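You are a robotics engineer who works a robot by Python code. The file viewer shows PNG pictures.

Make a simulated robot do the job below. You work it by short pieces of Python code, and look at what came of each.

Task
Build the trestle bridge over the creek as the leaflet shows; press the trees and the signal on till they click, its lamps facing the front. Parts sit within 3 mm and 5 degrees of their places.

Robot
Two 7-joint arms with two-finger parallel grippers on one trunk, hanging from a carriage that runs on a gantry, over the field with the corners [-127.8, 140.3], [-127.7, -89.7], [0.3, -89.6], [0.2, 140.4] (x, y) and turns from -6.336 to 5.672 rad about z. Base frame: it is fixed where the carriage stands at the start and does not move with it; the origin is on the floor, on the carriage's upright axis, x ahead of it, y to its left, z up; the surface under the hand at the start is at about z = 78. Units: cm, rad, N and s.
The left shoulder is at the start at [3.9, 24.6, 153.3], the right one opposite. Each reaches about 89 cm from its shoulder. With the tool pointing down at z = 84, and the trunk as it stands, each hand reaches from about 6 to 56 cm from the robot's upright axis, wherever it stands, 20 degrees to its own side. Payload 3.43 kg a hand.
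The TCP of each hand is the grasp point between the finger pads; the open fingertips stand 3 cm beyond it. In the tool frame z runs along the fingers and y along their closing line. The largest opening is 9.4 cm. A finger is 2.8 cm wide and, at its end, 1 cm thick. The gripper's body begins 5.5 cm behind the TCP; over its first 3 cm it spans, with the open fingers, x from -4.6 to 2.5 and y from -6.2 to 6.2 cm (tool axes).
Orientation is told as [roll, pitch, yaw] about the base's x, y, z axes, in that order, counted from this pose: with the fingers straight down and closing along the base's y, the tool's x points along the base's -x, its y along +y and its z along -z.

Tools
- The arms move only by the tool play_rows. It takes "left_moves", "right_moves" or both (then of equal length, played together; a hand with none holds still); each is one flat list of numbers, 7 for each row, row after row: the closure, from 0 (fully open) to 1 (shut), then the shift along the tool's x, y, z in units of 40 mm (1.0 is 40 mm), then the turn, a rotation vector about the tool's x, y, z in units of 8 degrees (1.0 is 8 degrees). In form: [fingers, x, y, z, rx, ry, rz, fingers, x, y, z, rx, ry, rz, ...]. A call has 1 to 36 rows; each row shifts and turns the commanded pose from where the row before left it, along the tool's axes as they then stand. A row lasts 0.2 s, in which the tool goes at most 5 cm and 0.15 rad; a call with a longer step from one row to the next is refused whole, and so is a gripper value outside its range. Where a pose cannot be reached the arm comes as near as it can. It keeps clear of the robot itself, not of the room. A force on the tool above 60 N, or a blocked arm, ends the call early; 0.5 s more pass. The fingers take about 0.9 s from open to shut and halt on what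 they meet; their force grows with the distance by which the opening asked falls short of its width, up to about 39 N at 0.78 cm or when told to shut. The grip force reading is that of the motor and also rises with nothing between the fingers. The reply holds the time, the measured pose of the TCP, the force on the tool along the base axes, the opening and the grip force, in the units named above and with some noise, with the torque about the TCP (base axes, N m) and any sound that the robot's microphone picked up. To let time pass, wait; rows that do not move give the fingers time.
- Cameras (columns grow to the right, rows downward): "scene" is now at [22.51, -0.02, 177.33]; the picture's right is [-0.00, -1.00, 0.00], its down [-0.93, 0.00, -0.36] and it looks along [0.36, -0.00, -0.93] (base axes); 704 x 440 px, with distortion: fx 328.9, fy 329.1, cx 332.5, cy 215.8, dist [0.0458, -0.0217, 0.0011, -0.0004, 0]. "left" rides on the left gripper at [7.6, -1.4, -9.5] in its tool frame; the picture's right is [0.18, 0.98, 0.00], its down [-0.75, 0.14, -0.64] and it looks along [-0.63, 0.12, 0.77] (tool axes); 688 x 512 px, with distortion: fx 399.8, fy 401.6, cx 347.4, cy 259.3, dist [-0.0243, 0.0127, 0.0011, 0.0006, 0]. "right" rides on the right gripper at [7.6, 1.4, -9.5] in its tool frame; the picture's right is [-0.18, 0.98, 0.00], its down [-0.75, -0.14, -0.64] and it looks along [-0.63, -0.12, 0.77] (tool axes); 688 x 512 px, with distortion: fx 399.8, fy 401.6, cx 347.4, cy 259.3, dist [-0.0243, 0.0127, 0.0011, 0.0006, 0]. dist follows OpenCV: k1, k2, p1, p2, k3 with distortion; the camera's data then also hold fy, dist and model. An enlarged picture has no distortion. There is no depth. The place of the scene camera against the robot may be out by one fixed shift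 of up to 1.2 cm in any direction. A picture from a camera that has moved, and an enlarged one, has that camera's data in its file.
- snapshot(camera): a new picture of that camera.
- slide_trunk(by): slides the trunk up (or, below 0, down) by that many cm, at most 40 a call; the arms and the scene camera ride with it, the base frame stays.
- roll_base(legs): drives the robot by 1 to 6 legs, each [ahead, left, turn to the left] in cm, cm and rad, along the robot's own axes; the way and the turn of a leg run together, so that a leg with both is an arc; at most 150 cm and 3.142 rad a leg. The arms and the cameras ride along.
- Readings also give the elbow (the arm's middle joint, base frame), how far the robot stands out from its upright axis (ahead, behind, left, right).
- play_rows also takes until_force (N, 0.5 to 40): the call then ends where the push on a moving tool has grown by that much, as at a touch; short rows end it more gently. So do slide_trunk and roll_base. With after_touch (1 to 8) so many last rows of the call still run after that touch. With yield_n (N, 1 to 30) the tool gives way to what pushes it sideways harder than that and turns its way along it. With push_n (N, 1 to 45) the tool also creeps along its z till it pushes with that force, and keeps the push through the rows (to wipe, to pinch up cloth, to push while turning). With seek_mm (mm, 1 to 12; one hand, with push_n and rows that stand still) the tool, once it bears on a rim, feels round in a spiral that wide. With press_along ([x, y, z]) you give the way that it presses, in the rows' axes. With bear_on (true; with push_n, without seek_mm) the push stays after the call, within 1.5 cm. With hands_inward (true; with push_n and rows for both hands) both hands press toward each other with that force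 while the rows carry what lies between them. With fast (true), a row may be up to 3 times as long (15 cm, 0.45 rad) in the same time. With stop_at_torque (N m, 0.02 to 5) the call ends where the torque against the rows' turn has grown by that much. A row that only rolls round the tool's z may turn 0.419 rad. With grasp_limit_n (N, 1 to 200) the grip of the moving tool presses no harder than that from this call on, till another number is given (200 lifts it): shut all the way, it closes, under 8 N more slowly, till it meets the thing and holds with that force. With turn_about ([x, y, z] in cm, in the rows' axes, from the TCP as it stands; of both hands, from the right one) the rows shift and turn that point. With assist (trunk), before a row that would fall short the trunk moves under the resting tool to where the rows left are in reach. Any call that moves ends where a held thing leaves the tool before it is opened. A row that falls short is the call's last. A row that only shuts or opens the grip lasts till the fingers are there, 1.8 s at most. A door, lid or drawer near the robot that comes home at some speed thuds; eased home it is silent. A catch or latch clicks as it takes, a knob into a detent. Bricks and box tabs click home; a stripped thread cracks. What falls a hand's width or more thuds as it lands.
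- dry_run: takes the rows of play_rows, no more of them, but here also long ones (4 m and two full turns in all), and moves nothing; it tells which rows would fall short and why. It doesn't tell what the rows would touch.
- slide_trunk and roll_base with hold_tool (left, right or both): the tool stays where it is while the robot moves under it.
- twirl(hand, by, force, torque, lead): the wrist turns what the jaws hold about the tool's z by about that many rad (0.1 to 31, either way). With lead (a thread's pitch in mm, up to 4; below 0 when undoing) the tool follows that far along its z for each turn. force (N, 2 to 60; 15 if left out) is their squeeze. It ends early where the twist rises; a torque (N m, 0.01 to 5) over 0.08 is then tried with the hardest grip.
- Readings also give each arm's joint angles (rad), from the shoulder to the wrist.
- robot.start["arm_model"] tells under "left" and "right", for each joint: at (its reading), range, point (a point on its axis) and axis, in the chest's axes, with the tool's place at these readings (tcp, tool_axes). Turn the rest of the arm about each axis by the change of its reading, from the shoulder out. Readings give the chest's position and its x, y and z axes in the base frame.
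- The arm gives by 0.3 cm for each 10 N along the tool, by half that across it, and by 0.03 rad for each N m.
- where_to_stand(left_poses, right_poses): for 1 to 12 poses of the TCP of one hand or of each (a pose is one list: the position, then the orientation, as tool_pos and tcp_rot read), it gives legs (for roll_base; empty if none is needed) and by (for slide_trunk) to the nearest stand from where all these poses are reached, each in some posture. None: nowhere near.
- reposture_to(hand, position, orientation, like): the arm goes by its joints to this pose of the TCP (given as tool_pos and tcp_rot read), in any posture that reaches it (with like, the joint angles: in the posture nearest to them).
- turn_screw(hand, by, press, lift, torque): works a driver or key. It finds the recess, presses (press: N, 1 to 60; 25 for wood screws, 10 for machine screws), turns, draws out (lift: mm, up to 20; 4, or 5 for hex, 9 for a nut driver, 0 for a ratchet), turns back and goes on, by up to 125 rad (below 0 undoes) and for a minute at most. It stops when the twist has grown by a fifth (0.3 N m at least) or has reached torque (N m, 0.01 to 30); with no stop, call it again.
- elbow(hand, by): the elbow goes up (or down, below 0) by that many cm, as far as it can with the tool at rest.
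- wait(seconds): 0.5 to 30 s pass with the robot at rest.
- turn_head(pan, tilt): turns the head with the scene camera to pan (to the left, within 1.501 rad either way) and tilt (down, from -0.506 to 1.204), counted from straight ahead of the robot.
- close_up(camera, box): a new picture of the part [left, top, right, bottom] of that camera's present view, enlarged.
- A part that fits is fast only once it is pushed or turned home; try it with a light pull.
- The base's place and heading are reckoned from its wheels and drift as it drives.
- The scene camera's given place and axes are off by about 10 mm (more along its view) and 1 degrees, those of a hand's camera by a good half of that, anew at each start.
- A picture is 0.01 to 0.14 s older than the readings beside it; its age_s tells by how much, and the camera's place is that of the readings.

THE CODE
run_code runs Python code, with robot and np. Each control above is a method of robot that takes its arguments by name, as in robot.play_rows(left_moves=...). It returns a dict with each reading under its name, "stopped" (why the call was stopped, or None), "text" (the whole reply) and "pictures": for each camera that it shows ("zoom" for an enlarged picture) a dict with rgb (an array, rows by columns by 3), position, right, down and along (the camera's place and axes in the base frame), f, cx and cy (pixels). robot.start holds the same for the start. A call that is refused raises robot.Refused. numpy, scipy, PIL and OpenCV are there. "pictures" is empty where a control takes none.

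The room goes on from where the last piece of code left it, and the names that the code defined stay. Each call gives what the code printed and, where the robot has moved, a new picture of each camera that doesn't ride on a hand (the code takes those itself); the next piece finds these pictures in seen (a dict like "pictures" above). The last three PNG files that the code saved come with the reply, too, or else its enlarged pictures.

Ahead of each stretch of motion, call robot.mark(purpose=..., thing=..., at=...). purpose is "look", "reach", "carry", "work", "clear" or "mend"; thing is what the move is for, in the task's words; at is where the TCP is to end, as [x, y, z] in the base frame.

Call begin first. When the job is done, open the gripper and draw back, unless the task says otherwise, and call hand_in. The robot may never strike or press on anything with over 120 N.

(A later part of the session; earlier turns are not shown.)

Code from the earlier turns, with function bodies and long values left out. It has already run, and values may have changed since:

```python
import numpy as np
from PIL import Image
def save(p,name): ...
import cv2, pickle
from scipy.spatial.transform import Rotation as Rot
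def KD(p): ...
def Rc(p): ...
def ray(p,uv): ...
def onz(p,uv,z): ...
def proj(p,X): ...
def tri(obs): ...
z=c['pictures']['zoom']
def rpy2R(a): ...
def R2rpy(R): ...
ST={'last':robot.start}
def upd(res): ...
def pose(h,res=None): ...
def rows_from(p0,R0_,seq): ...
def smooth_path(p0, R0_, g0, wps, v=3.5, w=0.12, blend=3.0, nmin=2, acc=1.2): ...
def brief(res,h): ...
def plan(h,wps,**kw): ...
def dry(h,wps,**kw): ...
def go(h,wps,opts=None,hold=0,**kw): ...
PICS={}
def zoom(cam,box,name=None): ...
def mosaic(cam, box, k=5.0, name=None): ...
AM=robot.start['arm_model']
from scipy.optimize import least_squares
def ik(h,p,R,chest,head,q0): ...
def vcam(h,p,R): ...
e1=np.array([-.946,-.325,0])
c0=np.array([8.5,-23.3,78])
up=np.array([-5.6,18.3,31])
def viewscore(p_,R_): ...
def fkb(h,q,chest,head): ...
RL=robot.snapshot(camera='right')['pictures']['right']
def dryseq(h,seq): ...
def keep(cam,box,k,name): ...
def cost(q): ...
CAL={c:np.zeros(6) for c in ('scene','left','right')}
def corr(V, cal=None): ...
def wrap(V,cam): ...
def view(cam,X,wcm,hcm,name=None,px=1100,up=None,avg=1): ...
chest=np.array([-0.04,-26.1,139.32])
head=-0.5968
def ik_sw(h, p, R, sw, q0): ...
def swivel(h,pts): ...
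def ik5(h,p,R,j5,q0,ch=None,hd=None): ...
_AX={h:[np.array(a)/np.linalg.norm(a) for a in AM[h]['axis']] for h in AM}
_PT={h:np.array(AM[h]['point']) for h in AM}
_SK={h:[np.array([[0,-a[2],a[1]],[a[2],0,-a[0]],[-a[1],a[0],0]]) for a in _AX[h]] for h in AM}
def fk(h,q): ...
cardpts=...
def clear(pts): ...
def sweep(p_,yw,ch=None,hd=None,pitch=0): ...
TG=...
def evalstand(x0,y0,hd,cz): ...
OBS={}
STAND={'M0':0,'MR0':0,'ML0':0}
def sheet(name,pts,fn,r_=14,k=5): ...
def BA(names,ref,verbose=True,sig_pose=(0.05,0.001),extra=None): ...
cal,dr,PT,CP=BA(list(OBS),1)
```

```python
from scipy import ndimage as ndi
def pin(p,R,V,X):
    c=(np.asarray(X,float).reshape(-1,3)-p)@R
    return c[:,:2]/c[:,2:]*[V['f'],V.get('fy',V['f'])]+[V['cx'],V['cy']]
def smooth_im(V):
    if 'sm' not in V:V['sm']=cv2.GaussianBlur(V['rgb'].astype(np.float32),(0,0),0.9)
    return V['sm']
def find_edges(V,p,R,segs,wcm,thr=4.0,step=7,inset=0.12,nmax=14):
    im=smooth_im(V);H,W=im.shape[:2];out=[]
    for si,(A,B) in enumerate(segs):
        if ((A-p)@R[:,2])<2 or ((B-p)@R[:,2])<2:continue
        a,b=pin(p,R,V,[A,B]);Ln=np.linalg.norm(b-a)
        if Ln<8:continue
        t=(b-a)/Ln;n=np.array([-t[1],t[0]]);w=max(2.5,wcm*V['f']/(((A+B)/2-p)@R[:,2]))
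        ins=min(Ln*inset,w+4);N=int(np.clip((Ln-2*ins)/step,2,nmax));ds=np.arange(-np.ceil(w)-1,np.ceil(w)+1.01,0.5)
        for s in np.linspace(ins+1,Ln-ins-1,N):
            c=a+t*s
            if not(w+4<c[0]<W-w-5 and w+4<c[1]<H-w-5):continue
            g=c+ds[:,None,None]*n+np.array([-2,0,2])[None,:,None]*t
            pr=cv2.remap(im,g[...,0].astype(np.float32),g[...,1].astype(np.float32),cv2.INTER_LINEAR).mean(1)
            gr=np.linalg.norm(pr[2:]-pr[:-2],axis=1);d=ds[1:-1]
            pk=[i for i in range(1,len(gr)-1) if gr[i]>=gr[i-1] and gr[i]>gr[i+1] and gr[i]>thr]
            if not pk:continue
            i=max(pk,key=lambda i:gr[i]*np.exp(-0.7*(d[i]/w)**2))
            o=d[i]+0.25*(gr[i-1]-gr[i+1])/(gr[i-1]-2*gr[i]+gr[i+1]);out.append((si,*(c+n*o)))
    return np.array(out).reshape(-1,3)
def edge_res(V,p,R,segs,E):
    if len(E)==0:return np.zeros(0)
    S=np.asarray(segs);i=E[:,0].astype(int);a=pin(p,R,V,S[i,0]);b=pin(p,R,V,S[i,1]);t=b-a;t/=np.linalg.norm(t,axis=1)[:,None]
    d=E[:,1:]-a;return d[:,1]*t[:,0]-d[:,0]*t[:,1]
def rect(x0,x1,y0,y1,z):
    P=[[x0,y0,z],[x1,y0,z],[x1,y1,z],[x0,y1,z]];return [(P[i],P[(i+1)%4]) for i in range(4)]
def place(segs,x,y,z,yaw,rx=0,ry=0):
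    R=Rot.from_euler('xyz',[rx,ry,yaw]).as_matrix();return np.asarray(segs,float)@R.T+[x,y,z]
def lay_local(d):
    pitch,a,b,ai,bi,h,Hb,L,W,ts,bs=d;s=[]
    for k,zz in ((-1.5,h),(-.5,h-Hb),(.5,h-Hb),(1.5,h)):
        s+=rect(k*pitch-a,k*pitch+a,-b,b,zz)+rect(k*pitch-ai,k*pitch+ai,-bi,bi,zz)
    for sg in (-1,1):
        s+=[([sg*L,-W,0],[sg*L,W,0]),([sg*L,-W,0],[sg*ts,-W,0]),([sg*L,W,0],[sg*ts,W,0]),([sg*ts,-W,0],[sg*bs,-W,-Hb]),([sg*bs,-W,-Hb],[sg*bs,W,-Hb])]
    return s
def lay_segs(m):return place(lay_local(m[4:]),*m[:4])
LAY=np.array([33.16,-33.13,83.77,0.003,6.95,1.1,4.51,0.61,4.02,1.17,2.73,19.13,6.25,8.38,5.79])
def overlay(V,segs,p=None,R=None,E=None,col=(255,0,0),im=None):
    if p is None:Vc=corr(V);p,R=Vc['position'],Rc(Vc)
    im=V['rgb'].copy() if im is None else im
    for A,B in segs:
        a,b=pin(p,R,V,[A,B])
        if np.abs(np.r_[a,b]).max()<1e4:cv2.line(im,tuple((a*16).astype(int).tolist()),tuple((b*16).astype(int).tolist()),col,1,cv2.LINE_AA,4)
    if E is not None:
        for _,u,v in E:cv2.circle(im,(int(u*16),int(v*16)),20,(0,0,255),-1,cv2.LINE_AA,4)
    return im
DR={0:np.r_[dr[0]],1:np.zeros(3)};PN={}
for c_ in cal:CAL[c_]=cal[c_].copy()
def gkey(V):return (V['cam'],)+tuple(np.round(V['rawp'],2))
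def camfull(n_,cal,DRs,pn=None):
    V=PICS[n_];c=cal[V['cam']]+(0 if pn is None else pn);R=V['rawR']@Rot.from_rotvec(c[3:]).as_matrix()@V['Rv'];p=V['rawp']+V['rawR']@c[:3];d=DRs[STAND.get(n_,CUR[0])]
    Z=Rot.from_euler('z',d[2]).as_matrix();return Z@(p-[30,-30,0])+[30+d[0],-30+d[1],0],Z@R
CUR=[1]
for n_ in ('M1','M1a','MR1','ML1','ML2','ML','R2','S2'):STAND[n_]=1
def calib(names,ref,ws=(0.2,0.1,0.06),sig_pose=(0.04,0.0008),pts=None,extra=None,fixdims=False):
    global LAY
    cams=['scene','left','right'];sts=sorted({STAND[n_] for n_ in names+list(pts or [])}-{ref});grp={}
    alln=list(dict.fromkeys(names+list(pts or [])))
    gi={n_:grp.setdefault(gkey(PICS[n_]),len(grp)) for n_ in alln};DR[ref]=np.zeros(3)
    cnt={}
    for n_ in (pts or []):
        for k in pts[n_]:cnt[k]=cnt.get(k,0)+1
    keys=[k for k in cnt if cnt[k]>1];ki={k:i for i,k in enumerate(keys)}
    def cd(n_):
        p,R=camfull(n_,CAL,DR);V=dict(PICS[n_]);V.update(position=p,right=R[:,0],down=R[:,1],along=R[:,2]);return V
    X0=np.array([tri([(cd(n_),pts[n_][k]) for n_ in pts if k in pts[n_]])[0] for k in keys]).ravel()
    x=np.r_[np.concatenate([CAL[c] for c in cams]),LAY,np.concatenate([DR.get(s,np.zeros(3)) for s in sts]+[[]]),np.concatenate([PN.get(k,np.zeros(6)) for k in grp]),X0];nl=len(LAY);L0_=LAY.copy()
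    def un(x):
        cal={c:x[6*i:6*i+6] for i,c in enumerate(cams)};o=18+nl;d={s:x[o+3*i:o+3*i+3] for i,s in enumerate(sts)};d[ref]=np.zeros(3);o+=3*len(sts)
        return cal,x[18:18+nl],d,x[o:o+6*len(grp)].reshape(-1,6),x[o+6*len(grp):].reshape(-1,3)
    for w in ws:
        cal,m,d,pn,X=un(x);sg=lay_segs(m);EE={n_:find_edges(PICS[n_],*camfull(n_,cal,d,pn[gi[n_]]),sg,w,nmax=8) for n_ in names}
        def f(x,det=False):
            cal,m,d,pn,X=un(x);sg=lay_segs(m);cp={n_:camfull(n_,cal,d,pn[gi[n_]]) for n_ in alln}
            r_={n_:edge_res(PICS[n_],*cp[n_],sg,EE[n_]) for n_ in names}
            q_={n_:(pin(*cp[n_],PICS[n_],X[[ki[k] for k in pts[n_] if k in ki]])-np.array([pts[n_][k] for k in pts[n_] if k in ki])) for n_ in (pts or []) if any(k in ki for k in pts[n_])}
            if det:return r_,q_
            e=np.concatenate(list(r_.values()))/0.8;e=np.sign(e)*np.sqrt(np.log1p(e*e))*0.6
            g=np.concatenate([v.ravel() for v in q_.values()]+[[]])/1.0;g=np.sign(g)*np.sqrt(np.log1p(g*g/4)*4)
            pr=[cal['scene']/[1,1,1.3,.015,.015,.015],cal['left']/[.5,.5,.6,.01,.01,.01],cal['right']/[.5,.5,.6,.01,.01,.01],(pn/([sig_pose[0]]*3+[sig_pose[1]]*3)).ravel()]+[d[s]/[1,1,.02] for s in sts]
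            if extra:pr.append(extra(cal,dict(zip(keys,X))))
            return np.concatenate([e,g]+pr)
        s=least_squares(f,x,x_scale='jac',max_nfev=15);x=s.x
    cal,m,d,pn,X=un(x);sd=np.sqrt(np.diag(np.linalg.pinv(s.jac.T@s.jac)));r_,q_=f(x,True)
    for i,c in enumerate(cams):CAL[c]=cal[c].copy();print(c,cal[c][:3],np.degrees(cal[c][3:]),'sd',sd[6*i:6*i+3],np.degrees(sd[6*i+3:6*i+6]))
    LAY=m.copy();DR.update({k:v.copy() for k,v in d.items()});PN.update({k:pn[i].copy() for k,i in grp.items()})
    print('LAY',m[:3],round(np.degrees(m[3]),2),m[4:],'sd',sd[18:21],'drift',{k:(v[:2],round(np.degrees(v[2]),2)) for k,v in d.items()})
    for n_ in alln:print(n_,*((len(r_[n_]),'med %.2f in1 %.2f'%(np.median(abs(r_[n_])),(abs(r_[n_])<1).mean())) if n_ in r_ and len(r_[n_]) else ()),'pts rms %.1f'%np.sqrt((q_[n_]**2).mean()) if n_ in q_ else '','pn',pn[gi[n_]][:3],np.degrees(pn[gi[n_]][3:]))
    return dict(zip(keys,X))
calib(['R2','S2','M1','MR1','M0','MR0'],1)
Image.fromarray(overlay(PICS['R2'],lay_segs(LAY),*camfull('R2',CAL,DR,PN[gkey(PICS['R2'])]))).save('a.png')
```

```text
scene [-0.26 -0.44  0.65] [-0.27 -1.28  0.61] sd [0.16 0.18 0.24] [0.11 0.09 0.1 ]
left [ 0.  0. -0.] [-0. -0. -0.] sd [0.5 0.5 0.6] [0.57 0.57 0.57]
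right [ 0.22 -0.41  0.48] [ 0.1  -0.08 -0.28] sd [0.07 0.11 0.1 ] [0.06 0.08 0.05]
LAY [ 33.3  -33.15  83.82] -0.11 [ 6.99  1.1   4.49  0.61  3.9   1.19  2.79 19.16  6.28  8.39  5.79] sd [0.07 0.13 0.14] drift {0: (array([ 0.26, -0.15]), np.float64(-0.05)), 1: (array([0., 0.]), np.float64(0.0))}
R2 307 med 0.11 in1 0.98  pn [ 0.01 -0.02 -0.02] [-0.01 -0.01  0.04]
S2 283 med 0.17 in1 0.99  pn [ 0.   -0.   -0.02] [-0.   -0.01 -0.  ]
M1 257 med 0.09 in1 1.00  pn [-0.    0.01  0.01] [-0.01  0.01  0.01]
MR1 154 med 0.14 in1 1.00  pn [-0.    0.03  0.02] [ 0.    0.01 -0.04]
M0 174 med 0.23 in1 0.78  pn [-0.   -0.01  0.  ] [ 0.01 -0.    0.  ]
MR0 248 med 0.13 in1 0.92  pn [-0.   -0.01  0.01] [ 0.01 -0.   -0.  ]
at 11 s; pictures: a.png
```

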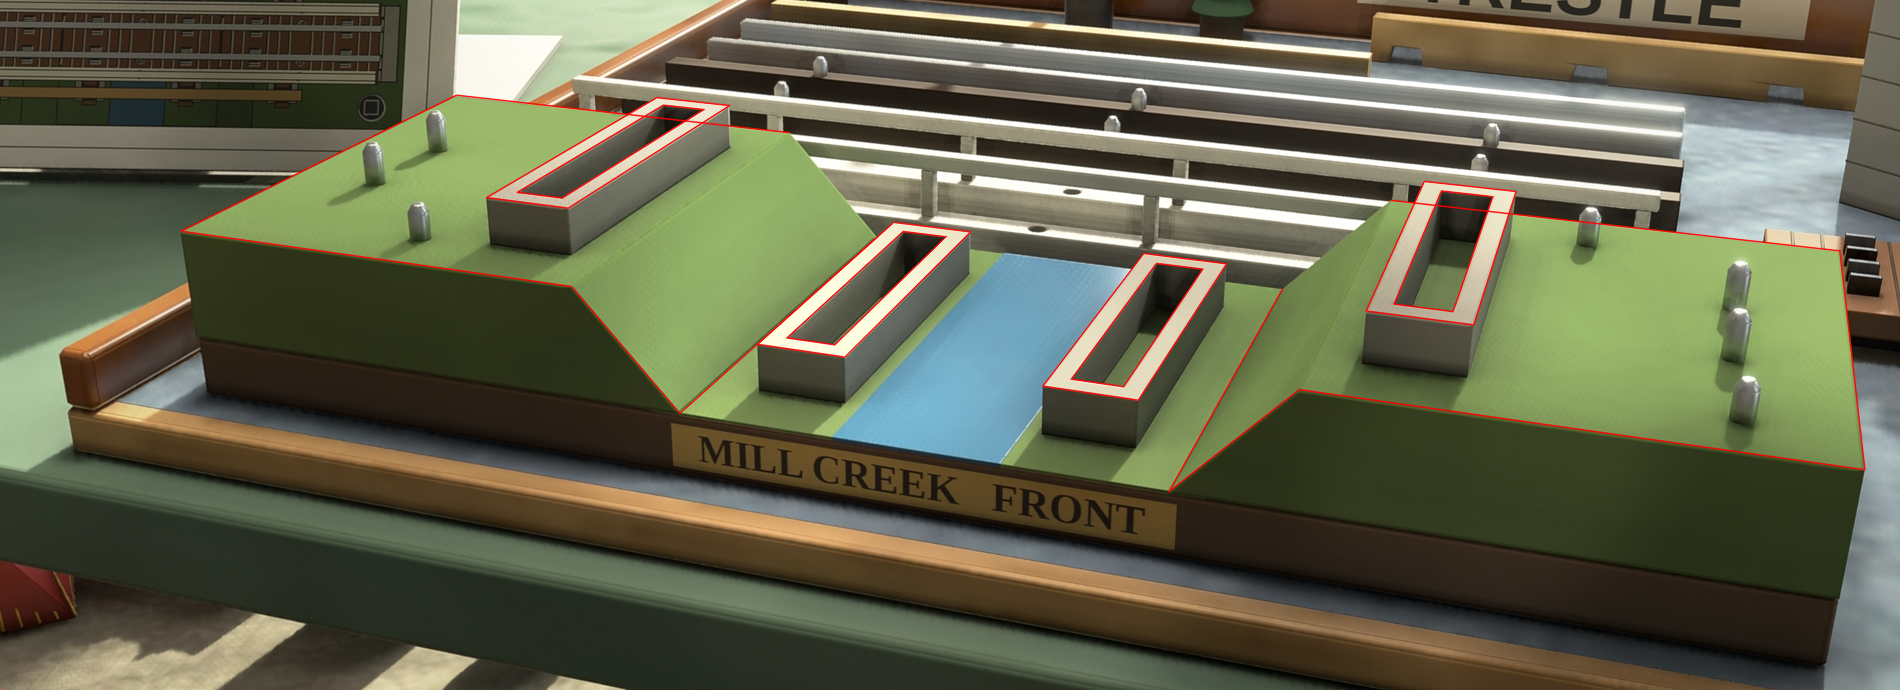

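```python
def CV(n_):
    V=dict(PICS[n_]);p,R=camfull(n_,CAL,DR,PN.get(gkey(V)));V.update(position=p,right=R[:,0],down=R[:,1],along=R[:,2]);V.pop('dist',None);return V
def look(cam,X,w,h,name,fn=None,**kw):
    V=view(cam,X,w,h,name,**kw);STAND[name]=CUR[0]
    if fn:save(V,fn)
    return V
def T3(**o):
    X,e=tri([(CV(n_),uv) for n_,uv in o.items()]);return X,e.max().round(2)
look('right',[21,0,88],32,24,'R2t','a.png',px=1300)
look('right',[52,-8,87],36,24,'R2a','b.png',px=1400)
look('scene',[62,-10,85],40,34,'S2a','c.png',px=1300)
```

```text
at 11 s; pictures: a.png, b.png, c.png
```

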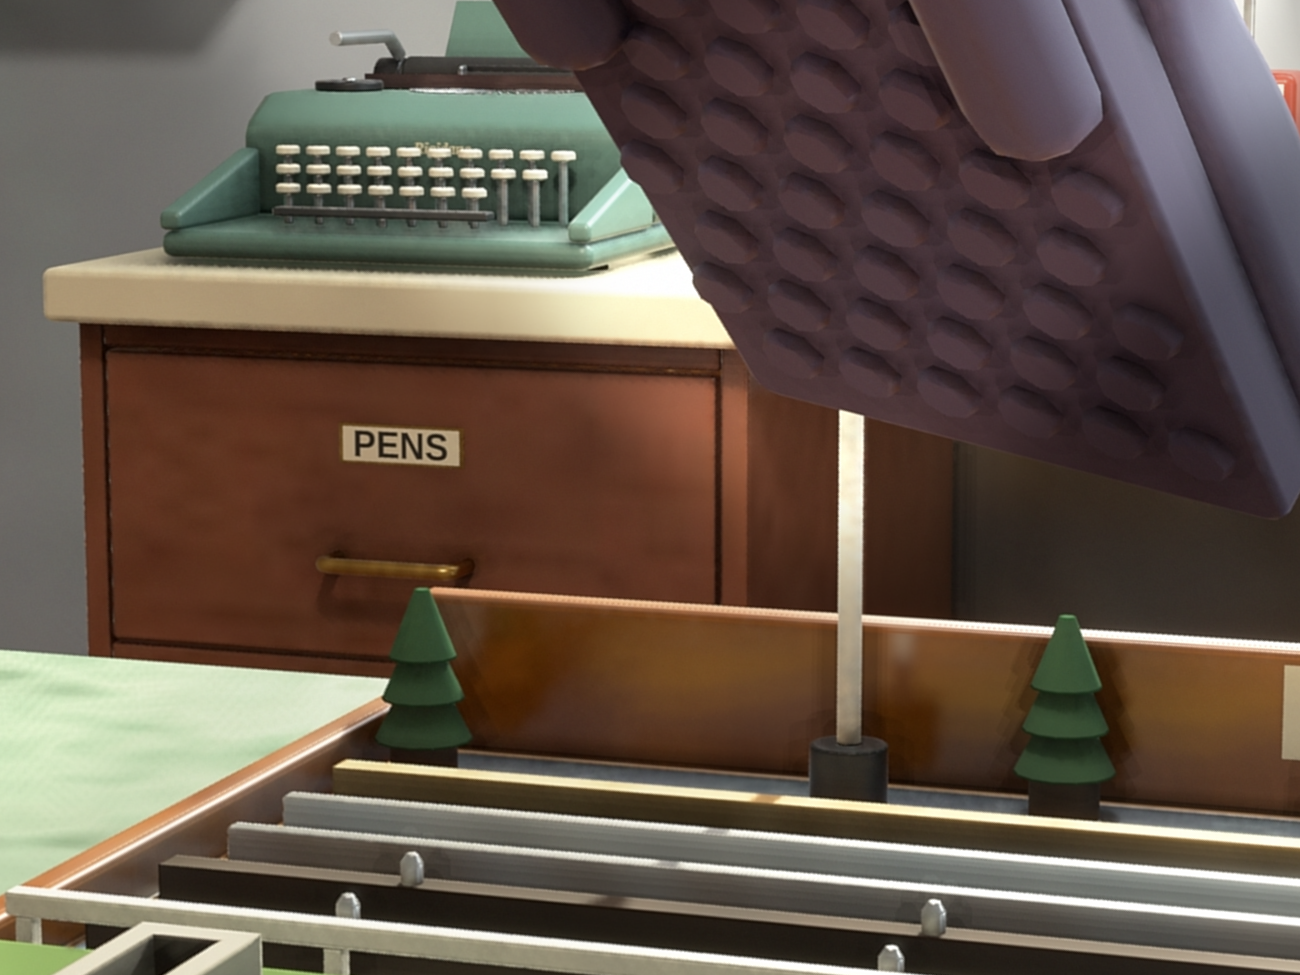

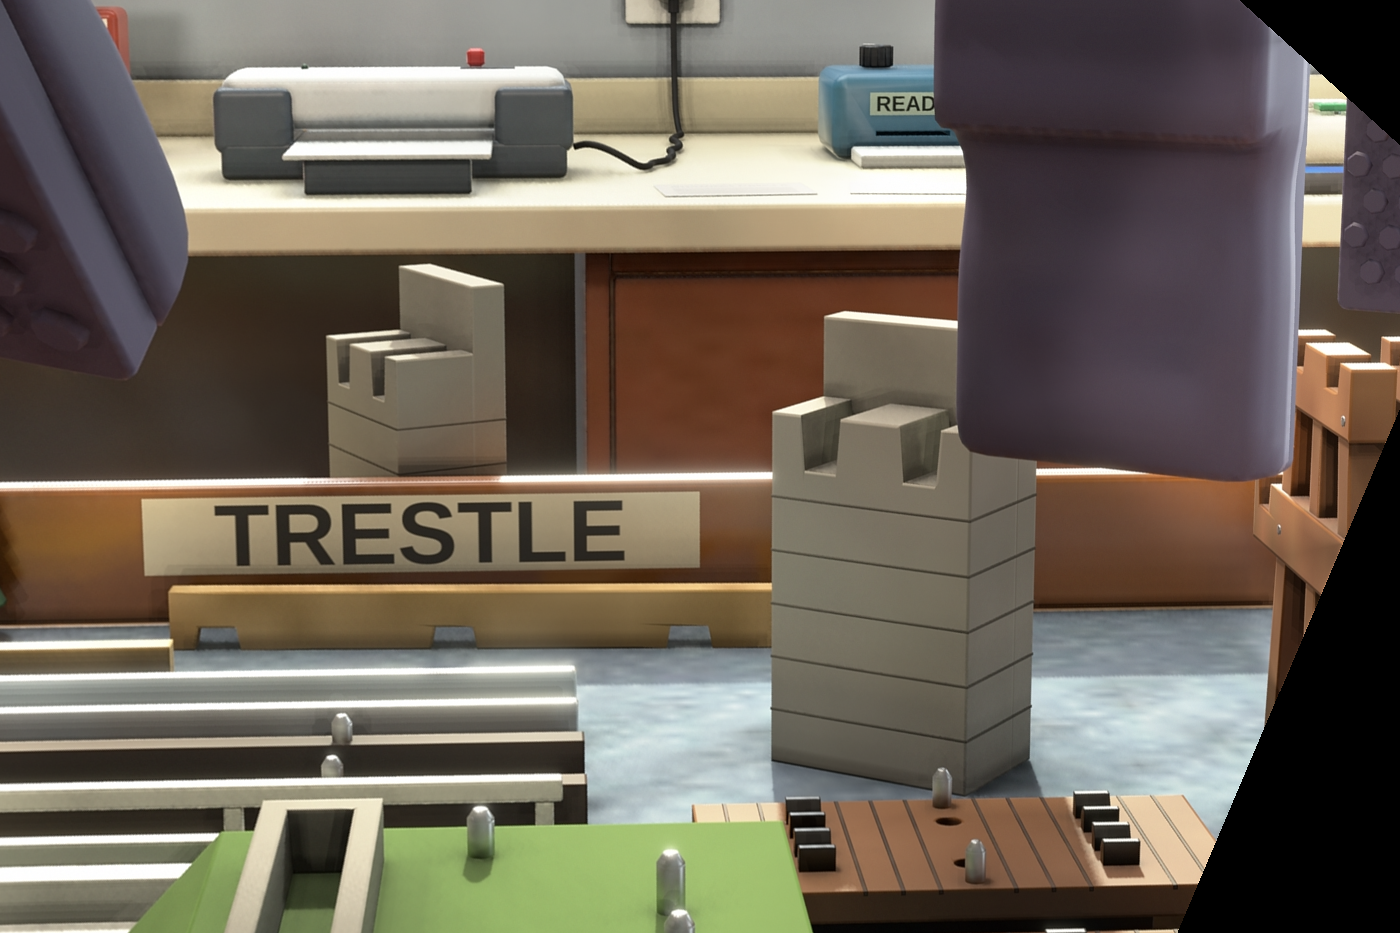

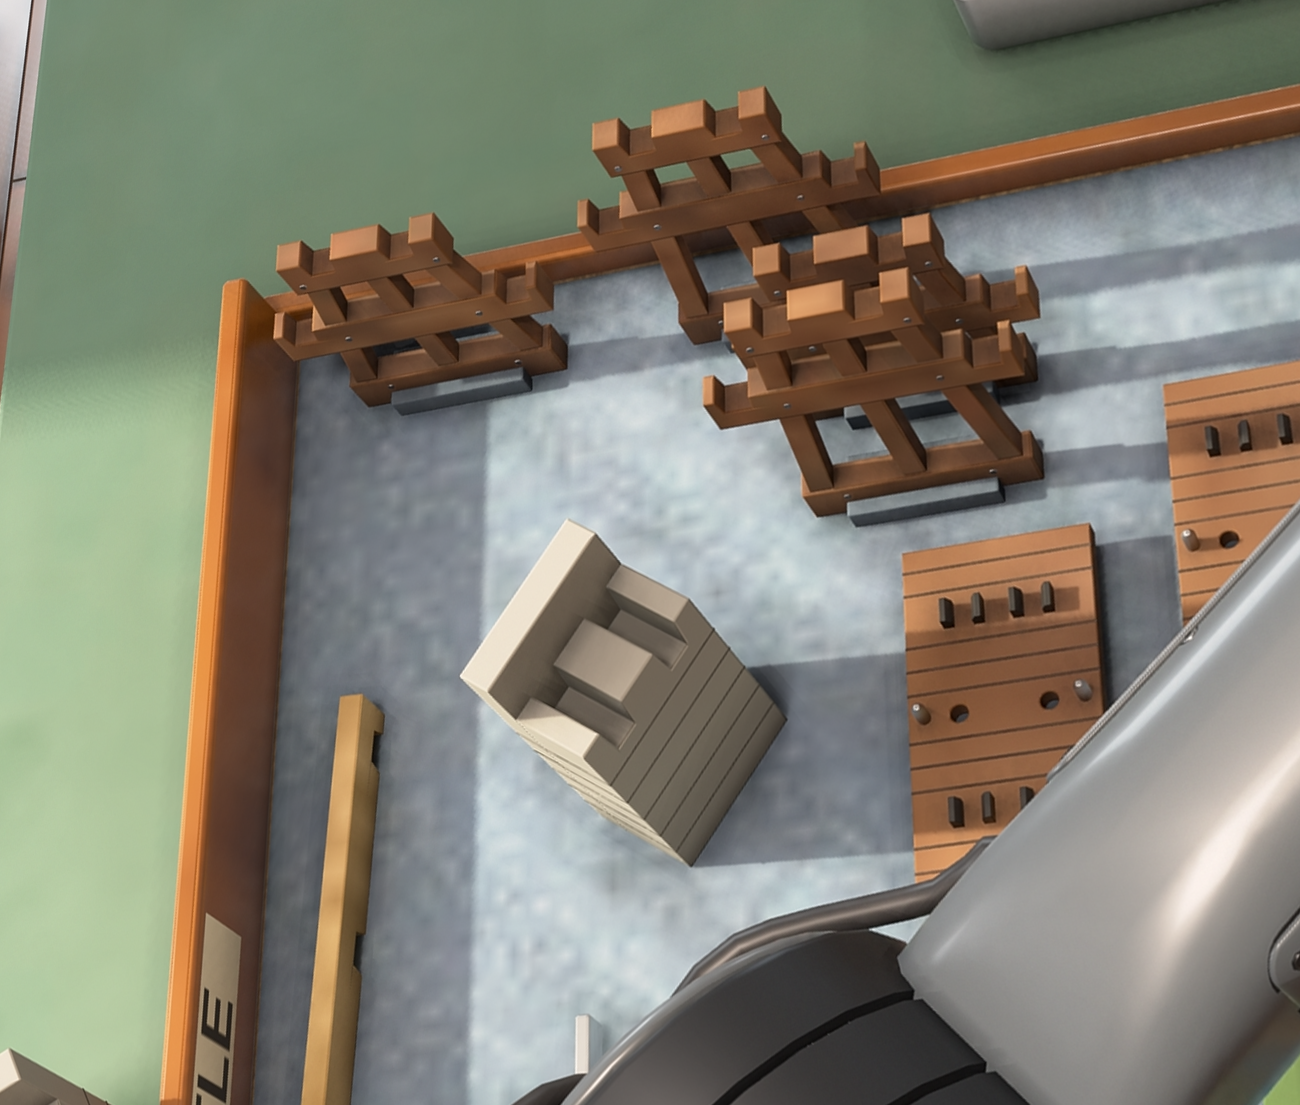

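```python
t1,e=T3(R2t=(1066,616),M0=(230,930),MR1=(52,1037),MR0=(1371,152));print('tree1 tip',t1,e)
t2,e=T3(R2t=(423,589),M0=(266,1300));print('tree2 tip',t2,e)
print('signal top',T3(M0=(246,1037),MR1=(197,1247),M1a=(407,1210)),'base top',T3(R2t=(849,744),MR1=(232,969),M1a=(522,1152)))
def onplane(V,uv,P0,n):
    d=ray(V,uv);t=((np.array(P0)-V['position'])@n)/(d@n);return (V['position']+d*t[:,None]).squeeze()
def sil(n_,P0,uvs):
    V=CV(n_);n=np.array(P0)-V['position'];n[2]=0;n/=np.linalg.norm(n);X=onplane(V,uvs,P0,n);return np.c_[(X-P0)@np.array([n[1],-n[0],0]),X[:,2]]
print('tree1 outline',sil('R2t',t1,[(1031,685),(1101,688),(1023,729),(1107,733),(1014,771),(1115,776),(1029,800),(1099,800),(1057,617),(1076,617)]).tolist())
print('wall top',T3(M0=(189,120),S2a=(224,281),ML0=(653,447)),T3(M0=(202,120),S2a=(244,280)))
print('wall inner top line',onz(CV('M0'),[(202,120),(191,1336)],84.3))
print('abut A',[T3(**o) for o in (dict(S2a=(461,677),R2a=(833,312),M0=(426,394)),dict(S2a=(483,693),R2a=(824,316),M0=(442,409)),dict(S2a=(569,519),M0=(486,317),M1a=(364,412)),dict(S2a=(595,533),M0=(503,330),M1a=(383,414)),dict(S2a=(691,866),R2a=(772,761),M0=(469,501)),dict(S2a=(785,719),R2a=(965,794)),dict(S2a=(580,758),R2a=(772,410),M0=(478,455)))])
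print('abut B',[T3(**o) for o in (dict(R2a=(399,266),M0=(47,651)),dict(R2a=(429,263),M0=(37,632)),dict(R2a=(504,283),M0=(137,582)),dict(R2a=(472,286),M0=(147,601)),dict(R2a=(327,335),M0=(73,703)))])
print('bents',[T3(**o) for o in (dict(S2a=(357,241),M0=(317,121)),dict(S2a=(679,117),M0=(543,92)),dict(S2a=(841,243),M0=(618,179)),dict(S2a=(815,299),M0=(626,214)))])
wrap(z,'scene');PICS['zc']=z;STAND['zc']=0;wrap(RL,'right');PICS['RL']=RL;STAND['RL']=1
cb=T3(zc=(478,166),MR1=(854,838));print('card bottom corner',cb, onz(CV('zc'),[(478,166),(62,317),(585,440)],79.3))
VR=dict(CV('RL'));VR['dist']=RL['dist']
print(onz(VR,[(219,213),(437,236)],79.3))
A_=onz(CV('zc'),[(478,166),(62,317)],79.3);n_=np.cross(A_[1]-A_[0],[0,0,1]);print('apex',onplane(VR,[(196,382)],A_[0],n_),onplane(CV('zc'),[(131.8,559)],A_[0],n_))
```

```text
tree1 tip [30.6   3.94 84.66] 0.13
tree2 tip [14.13  2.19 84.61] 0.07
signal top (array([25.33,  2.81, 92.71]), np.float64(0.04)) base top (array([25.33,  2.56, 81.3 ]), np.float64(0.2))
tree1 outline [[-0.7770901856721256, 82.83532764379902], [0.9641477517655557, 82.80465721157677], [-0.9576352138792323, 81.6995966114276], [1.1365172550828986, 81.655729362633], [-1.164927572829286, 80.60944002291596], [1.3582140799919602, 80.5554577842824], [-0.7767131741834269, 79.87013498713158], [0.9725589459246408, 79.92399355618353], [-0.16151898280681348, 84.58810932433734], [0.309178845945361, 84.59936955350639]]
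wall top (array([74.35,  5.24, 86.21]), np.float64(0.97)) (array([76.13,  5.57, 83.7 ]), np.float64(0.05))
wall inner top line [[75.84  5.53 84.3 ]
 [12.7   5.66 84.3 ]]
abut A [(array([55.86, -6.34, 90.77]), np.float64(0.25)), (array([55.29, -7.09, 90.71]), np.float64(0.06)), (array([60.37, -9.61, 90.72]), np.float64(0.02)), (array([ 59.65, -10.45,  90.82]), np.float64(0.08)), (array([53.85, -9.33, 79.46]), np.float64(0.09)), (array([ 58.33, -12.48,  79.48]), np.float64(0.02)), (array([53.72, -9.12, 88.57]), np.float64(0.16))]
abut B [(array([43.43, 12.69, 89.5 ]), np.float64(0.05)), (array([44.39, 13.21, 89.52]), np.float64(0.06)), (array([46.87,  8.31, 89.51]), np.float64(0.06)), (array([45.89,  7.8 , 89.49]), np.float64(0.05)), (array([41.19, 11.58, 87.44]), np.float64(0.01))]
bents [(array([73.33, -1.11, 88.37]), np.float64(0.01)), (array([ 73.25, -13.27,  91.28]), np.float64(0.01)), (array([ 69.39, -17.45,  88.53]), np.float64(0.05)), (array([ 66.14, -17.26,  90.78]), np.float64(0.04))]
card bottom corner (array([  9.31, -20.31,  78.6 ]), np.float64(0.13)) [[  9.28 -20.22  79.3 ]
 [  3.63  -1.92  79.3 ]
 [ -0.82 -23.64  79.3 ]]
[[  9.03 -21.19  79.3 ]
 [-29.08 -34.16  79.3 ]]
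apex [  4.92  -6.11 104.63] [  3.99  -3.11 110.06]
at 11 s; pictures: none, as the robot has not moved
```

```python
c0=np.array([9.3,-20.3,78.4]);up=np.array([4.3,-4,107.5])-c0
cardpts=np.array([c0+e1*a+up*b for a in np.linspace(0,41,22) for b in np.linspace(0,1,20)]+[np.array([3.6,-1.9,78.4])+e1*a+[0,0,b] for a in np.linspace(0,41,22) for b in np.linspace(0,29,10)])
def clear(pts):
    d=[]
    for a,b,r_ in ((pts[1],pts[3],4.8),(pts[3],pts[4],4.5),(pts[4],pts[5],5.5)):
        t=np.clip((cardpts-a)@(b-a)/((b-a)@(b-a)),0,1);d.append(np.linalg.norm(cardpts-a-t[:,None]*(b-a),axis=1).min()-r_)
    return min(min(d),np.linalg.norm(cardpts-pts[3],axis=1).min()-6.8)
TG=(((30.6,3.9,99),-1.57),((30.6,3.9,83),-1.57),((14.1,2.2,83),-1.57),((14.1,2.2,93),-1.57),((20,-38,87.5),0),((20,-30,93),0),((46.6,-28.5,87.5),0),((16.5,-33,95),0),((16.5,-33,101),0),((50,-33,95),0),((44,10.5,90),0.5),((57,-9.5,91),1))
for s_ in ((0,-48,-.3,148),(0,-48,-.1,148),(0,-54,-.3,146),(0,-54,-.3,150),(0,-54,-.1,146),(0,-54,-.1,150),(0,-60,-.3,146),(0,-60,-.1,146)):evalstand(*s_)
pr_,Rr_=pose('right');pl_,Rl_=pose('left')
V=look('scene',pr_+Rr_@np.array([0,0,-8]),26,26,'Sg',px=1000)
ax=[(pr_+Rr_@np.array(a),pr_+Rr_@np.array(b)) for a,b in rect(-4.6,2.5,-6.2,6.2,-5.5)+rect(-4.6,2.5,-6.2,6.2,-8.5)+[([0,0,3],[0,0,-19])]]
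Image.fromarray(overlay(V,ax)).save('a.png')
V=look('scene',pl_+Rl_@np.array([0,0,-8]),26,26,'Sg2',px=1000)
ax=[(pl_+Rl_@np.array(a),pl_+Rl_@np.array(b)) for a,b in rect(-4.6,2.5,-6.2,6.2,-5.5)+rect(-4.6,2.5,-6.2,6.2,-8.5)+[([0,0,3],[0,0,-19])]+rect(-1.4,1.4,-5.7,-4.7,3)]
Image.fromarray(overlay(V,ax)).save('b.png')
```

```text
(0, -48, -0.3, 148) 15/14/12 7/12/- 4/-/- -/-/- 7/6/9 9/10/13 14/16/19 9/11/9 11/12/11 19/17/17 12/14/19 19/20/24
(0, -48, -0.1, 148) 12/12/9 18/9/- 5/1/- -/3/- 4/4/7 6/7/7 13/15/19 6/7/6 9/8/7 18/17/18 11/12/17 19/19/24
(0, -54, -0.3, 146) 15/15/- 9/13/- 5/-/- 1/-/- 7/9/20 18/22/- 18/19/21 12/16/22 -/-/- 23/20/19 15/17/22 21/22/26
(0, -54, -0.3, 150) 15/16/- 9/14/- 4/-/- -/-/- -/12/- 13/22/- 18/22/26 -/19/- 18/20/20 23/22/23 19/20/25 23/25/30
(0, -54, -0.1, 146) 14/13/11 6/11/- 5/1/- 0/3/- 5/8/12 15/15/13 16/18/21 12/11/10 20/12/8 21/20/19 14/15/20 21/22/27
(0, -54, -0.1, 150) 13/14/- 18/12/- 4/2/- 0/3/- 8/11/22 13/17/22 17/20/26 11/14/18 17/15/12 22/22/23 -/19/- 25/25/31
(0, -60, -0.3, 146) 16/17/- 10/14/- 5/-/- 1/-/- -/22/- -/-/- 23/24/26 -/-/- -/-/- 28/25/23 -/22/- 25/26/31
(0, -60, -0.1, 146) 14/15/- 8/13/- -1/2/- 0/3/- 11/17/25 20/22/23 21/22/25 21/24/24 -/26/16 25/24/23 -/22/- 25/26/31
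at 11 s; pictures: a.png, b.png
```

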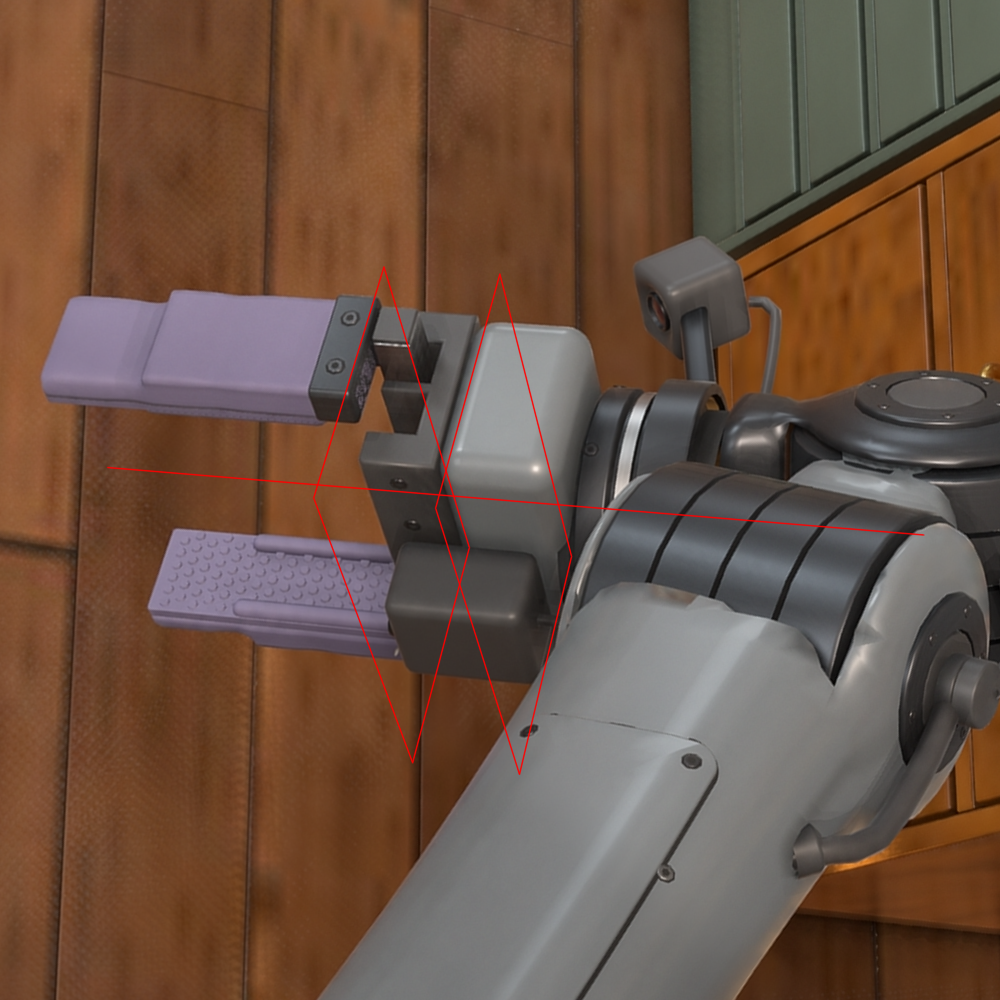

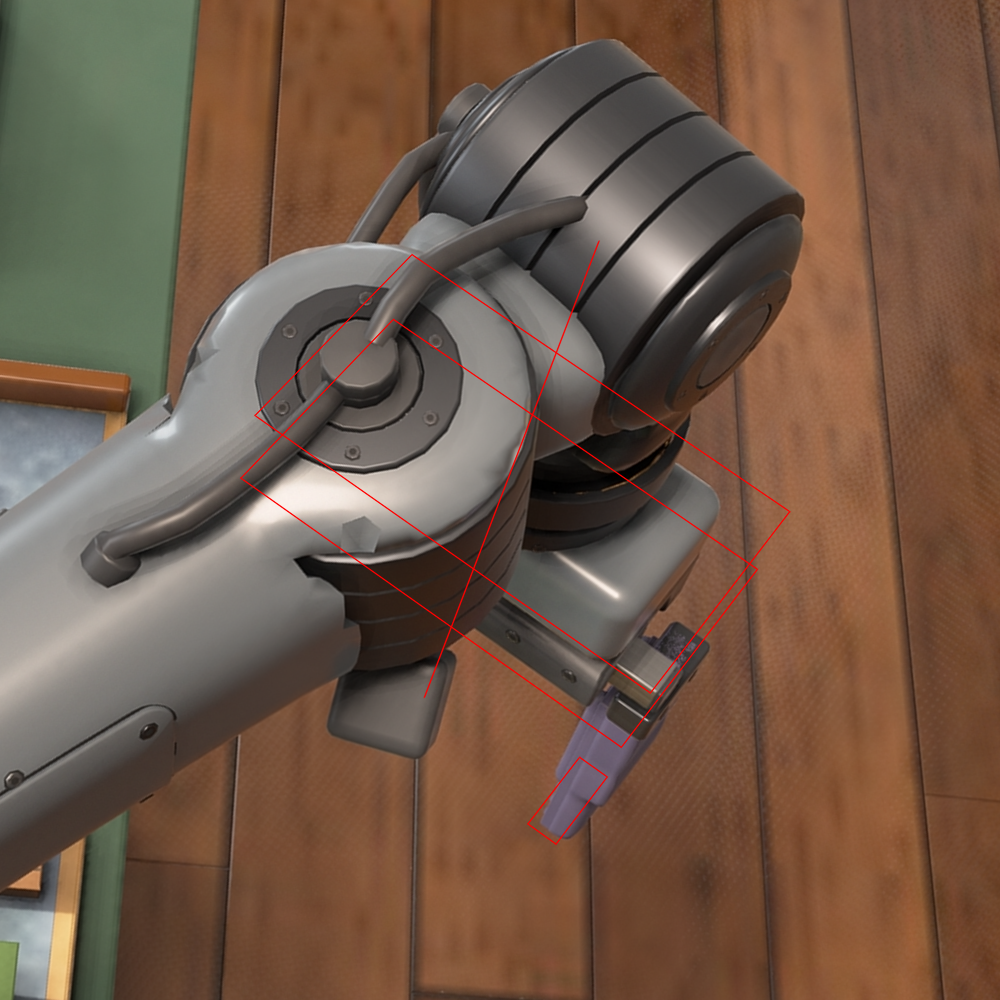

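```python
def ride(p,R,c1,h1,c2,h2):
    Z=Rot.from_euler('z',h2-h1).as_matrix();return Z@(p-c1)+c2,Z@R
chM=np.array([-0.5,-54,146.]);hdM=-0.15
p2,R2=ride(pr_,Rr_,chest,head,chM,hdM);V=vcam('right',p2,R2);print(p2,V['position'])
poly2=np.array([(0,0),(688,0),(688,290),(620,250),(560,195),(500,150),(478,160),(480,250),(535,380),(180,410),(225,265),(192,203),(165,210),(110,275),(0,380)],np.float32)
for X in ([20,-38,84],[20,-38,90],[46.6,-28.5,84],[46.6,-28.5,90],[30.6,3.9,83],[25.3,2.7,92],[14.1,2.2,83]):
    uv=proj(V,X);print(X,uv,round(cv2.pointPolygonTest(poly2,tuple(map(float,uv)),True)))
print('held',ik('right',pr_,Rr_,chM,hdM,np.array(ST['last']['right_joint angles']))[:2])
def dls(h,q,seq,ch,hd):
    Rz=Rot.from_euler('z',hd).as_matrix();out=[];q=np.array(q,float);rg=np.array(AM[h]['range'])
    for p,R,_ in seq:
        pl=Rz.T@(p-ch);Rl=Rz.T@R;qs=q.copy()
        def f(x):
            a,B,_=fk(h,x);return np.r_[a-pl,20*Rot.from_matrix(B.T@Rl).as_rotvec(),0.3*(x-qs)]
        s=least_squares(f,np.clip(q,rg[:,0]+1e-3,rg[:,1]-1e-3),bounds=(rg[:,0],rg[:,1]),max_nfev=20);q=s.x
        out.append((q.copy(),np.linalg.norm(s.fun[:6]),fk(h,q)[2]@Rz.T+ch))
    return out
p2,R2=ride(pl_,Rl_,chest,head,chM,hdM)
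D_=lambda yw:rpy2R([0,0,yw])
for yT in (1.57,-1.57):
  q=np.array(ST['last']['left_joint angles']);p,R=p2,R2
  for wp in ([([32,-25,100],D_(0.3*yT),0)],[([30.6,3.9,99],D_(yT),0)],[([30.6,3.9,84],D_(yT),0)],[([30.6,3.9,92],D_(yT),0),([20,-38,93],D_(0),0),([20,-38,88.5],D_(0),0)],[([20,-38,94],D_(0),0),([20,-12,94],D_(yT*.7),0),([14.1,2.2,92],D_(yT),0)],[([14.1,2.2,84],D_(yT),0)],[([14.1,2.2,91],D_(yT),0),([22,-10,93],D_(yT*.7),0),([46.6,-28.5,92],D_(0),0)]):
    seq=smooth_path(p,R,0,wp);o=dls('left',q,seq,chM,hdM);q=o[-1][0];p,R=seq[-1][:2]
    print(p,q,'err %.2f'%max(x[1] for x in o),'clear %.1f'%min(clear(x[2]) for x in o),o[-1][2][3])
```

```text
[ 56.39 -74.14 104.34] [ 65.49 -80.98 108.85]
[20, -38, 84] [320.11 222.12] 104
[20, -38, 90] [293.87 244.52] 72
[46.6, -28.5, 84] [222.05  49.78] 50
[46.6, -28.5, 90] [183.85  71.36] 71
[30.6, 3.9, 83] [175.69 102.68] 102
[25.3, 2.7, 92] [155.08 149.53] 61
[14.1, 2.2, 83] [215.2  169.56] 41
held (array([ 0.27, -0.4 ,  0.24,  1.4 ,  1.37, -1.95,  1.87]), np.float64(0.0006709165581277444))
[ 32. -25. 100.] [-0.41  0.01  0.18  2.21  0.35 -1.81  0.12] err 0.00 clear 13.3 [ -3.4  -27.71 113.75]
[30.6  3.9 99. ] [-0.07  0.17  0.89  1.7   0.66 -1.84  0.19] err 0.00 clear 11.8 [  7.88 -22.19 112.96]
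[30.6  3.9 84. ] [ 0.15  0.07  1.14  1.25  0.51 -1.36  0.09] err 0.00 clear 12.1 [ 14.17 -25.91 113.  ]
[ 20.  -38.   88.5] [-0.68  0.19 -0.34  2.06  0.31 -1.35  0.23] err 0.01 clear 8.5 [-10.47 -22.07 118.06]
[14.1  2.2 92. ] [-0.08 -0.13  1.3   1.77  0.72 -1.64 -0.3 ] err 0.01 clear 6.2 [  4.97 -31.3  112.06]
[14.1  2.2 84. ] [ 0.1  -0.12  1.52  1.52  0.59 -1.37 -0.38] err 0.00 clear 5.8 [ 10.6  -31.63 112.19]
[ 46.6 -28.5  92. ] [ 0.01  0.02  0.13  1.61  0.27 -1.63 -0.25] err 0.00 clear 5.8 [ 10.61 -29.83 112.16]
[ 32. -25. 100.] [-0.38 -0.15  0.34  2.21 -0.02 -1.81 -0.67] err 0.00 clear 16.6 [ -3.02 -32.71 113.62]
[30.6  3.9 99. ] [ 0.1   0.05  1.23  1.73 -0.32 -1.82 -2.34] err 0.00 clear 14.2 [ 12.12 -26.43 112.56]
[30.6  3.9 84. ] [ 0.    0.12  1.11  1.28 -0.26 -1.38 -2.28] err 0.00 clear 10.1 [  9.66 -23.79 112.69]
[ 20.  -38.   88.5] [-0.67  0.11 -0.36  2.04  0.63 -1.34 -0.12] err 0.01 clear 8.3 [-10.91 -24.93 117.66]
[14.1  2.2 92. ] [-0.02 -0.18  1.48  1.81  0.1  -1.63 -3.  ] err 0.03 clear 3.9 [  6.24 -33.13 112.11]
[14.1  2.2 84. ] [ 0.   -0.15  1.51  1.55  0.07 -1.4  -3.  ] err 0.00 clear 2.6 [  7.15 -32.19 112.03]
[ 46.6 -28.5  92. ] [ 0.08  0.05 -0.02  1.53  0.95 -1.64 -0.79] err 0.00 clear 2.7 [ 13.04 -29.41 112.51]
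at 11 s; pictures: none, as the robot has not moved
```

```python
def leg_to(x,y,hd):
    th=hd-head;d=Rot.from_euler('z',-head-th/2).as_matrix()@np.array([x-chest[0],y-chest[1],0]);k=(th/2)/np.sin(th/2) if abs(th)>1e-4 else 1
    return [float(d[0]*k),float(d[1]*k),float(th)]
def sync():
    global chest,head
    r_=ST['last'];s_=robot.snapshot(camera='scene')['pictures']['scene'];a=np.array(r_['chest axes']);head=float(np.arctan2(a[0,1],a[0,0]));chest=np.array(r_['chest position']);print('chest',chest,'head',round(head,4),'scene cam',s_['position'])
robot.mark(purpose='reach',thing='stand for the trees',at=[60.8,-51.9,106])
lg=leg_to(-0.6,-54,-0.15);print(lg)
res=upd(robot.slide_trunk(by=6.7));print(res['stopped'])
res=upd(robot.roll_base(legs=[lg]));brief(res,'left');brief(res,'right');sync();CUR[0]=2;DR[2]=np.zeros(3)
look('right',[33,-33,84],44,20,'R3','a.png',px=1800)
look('scene',[33,-33,83],22,46,'S3','b.png',px=1400)
```

```text
[9.736829227554717, -26.400811115534964, 0.4468]
None
left pos [ 60.32 -52.39 105.99] rot [0.0, -0.001, -0.162] F [0.5, 1.3, 0.0] M [0.02, 0.02, 0.04] w 9.4 gf 0.1 elb [27.35, -38.61, 119.47] stop None
right pos [ 55.94 -74.66 104.28] rot [-0.813, -0.13, -3.035] F [0.7, 0.5, -0.2] M [0.0, 0.02, 0.03] w 9.39 gf 0.1 elb [25.95, -76.04, 124.92] stop None
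chest [ -0.68 -53.83 145.78] head -0.1619 scene cam [ 21.54 -57.54 169.73]
at 15 s; pictures: scene, a.png, b.png
```

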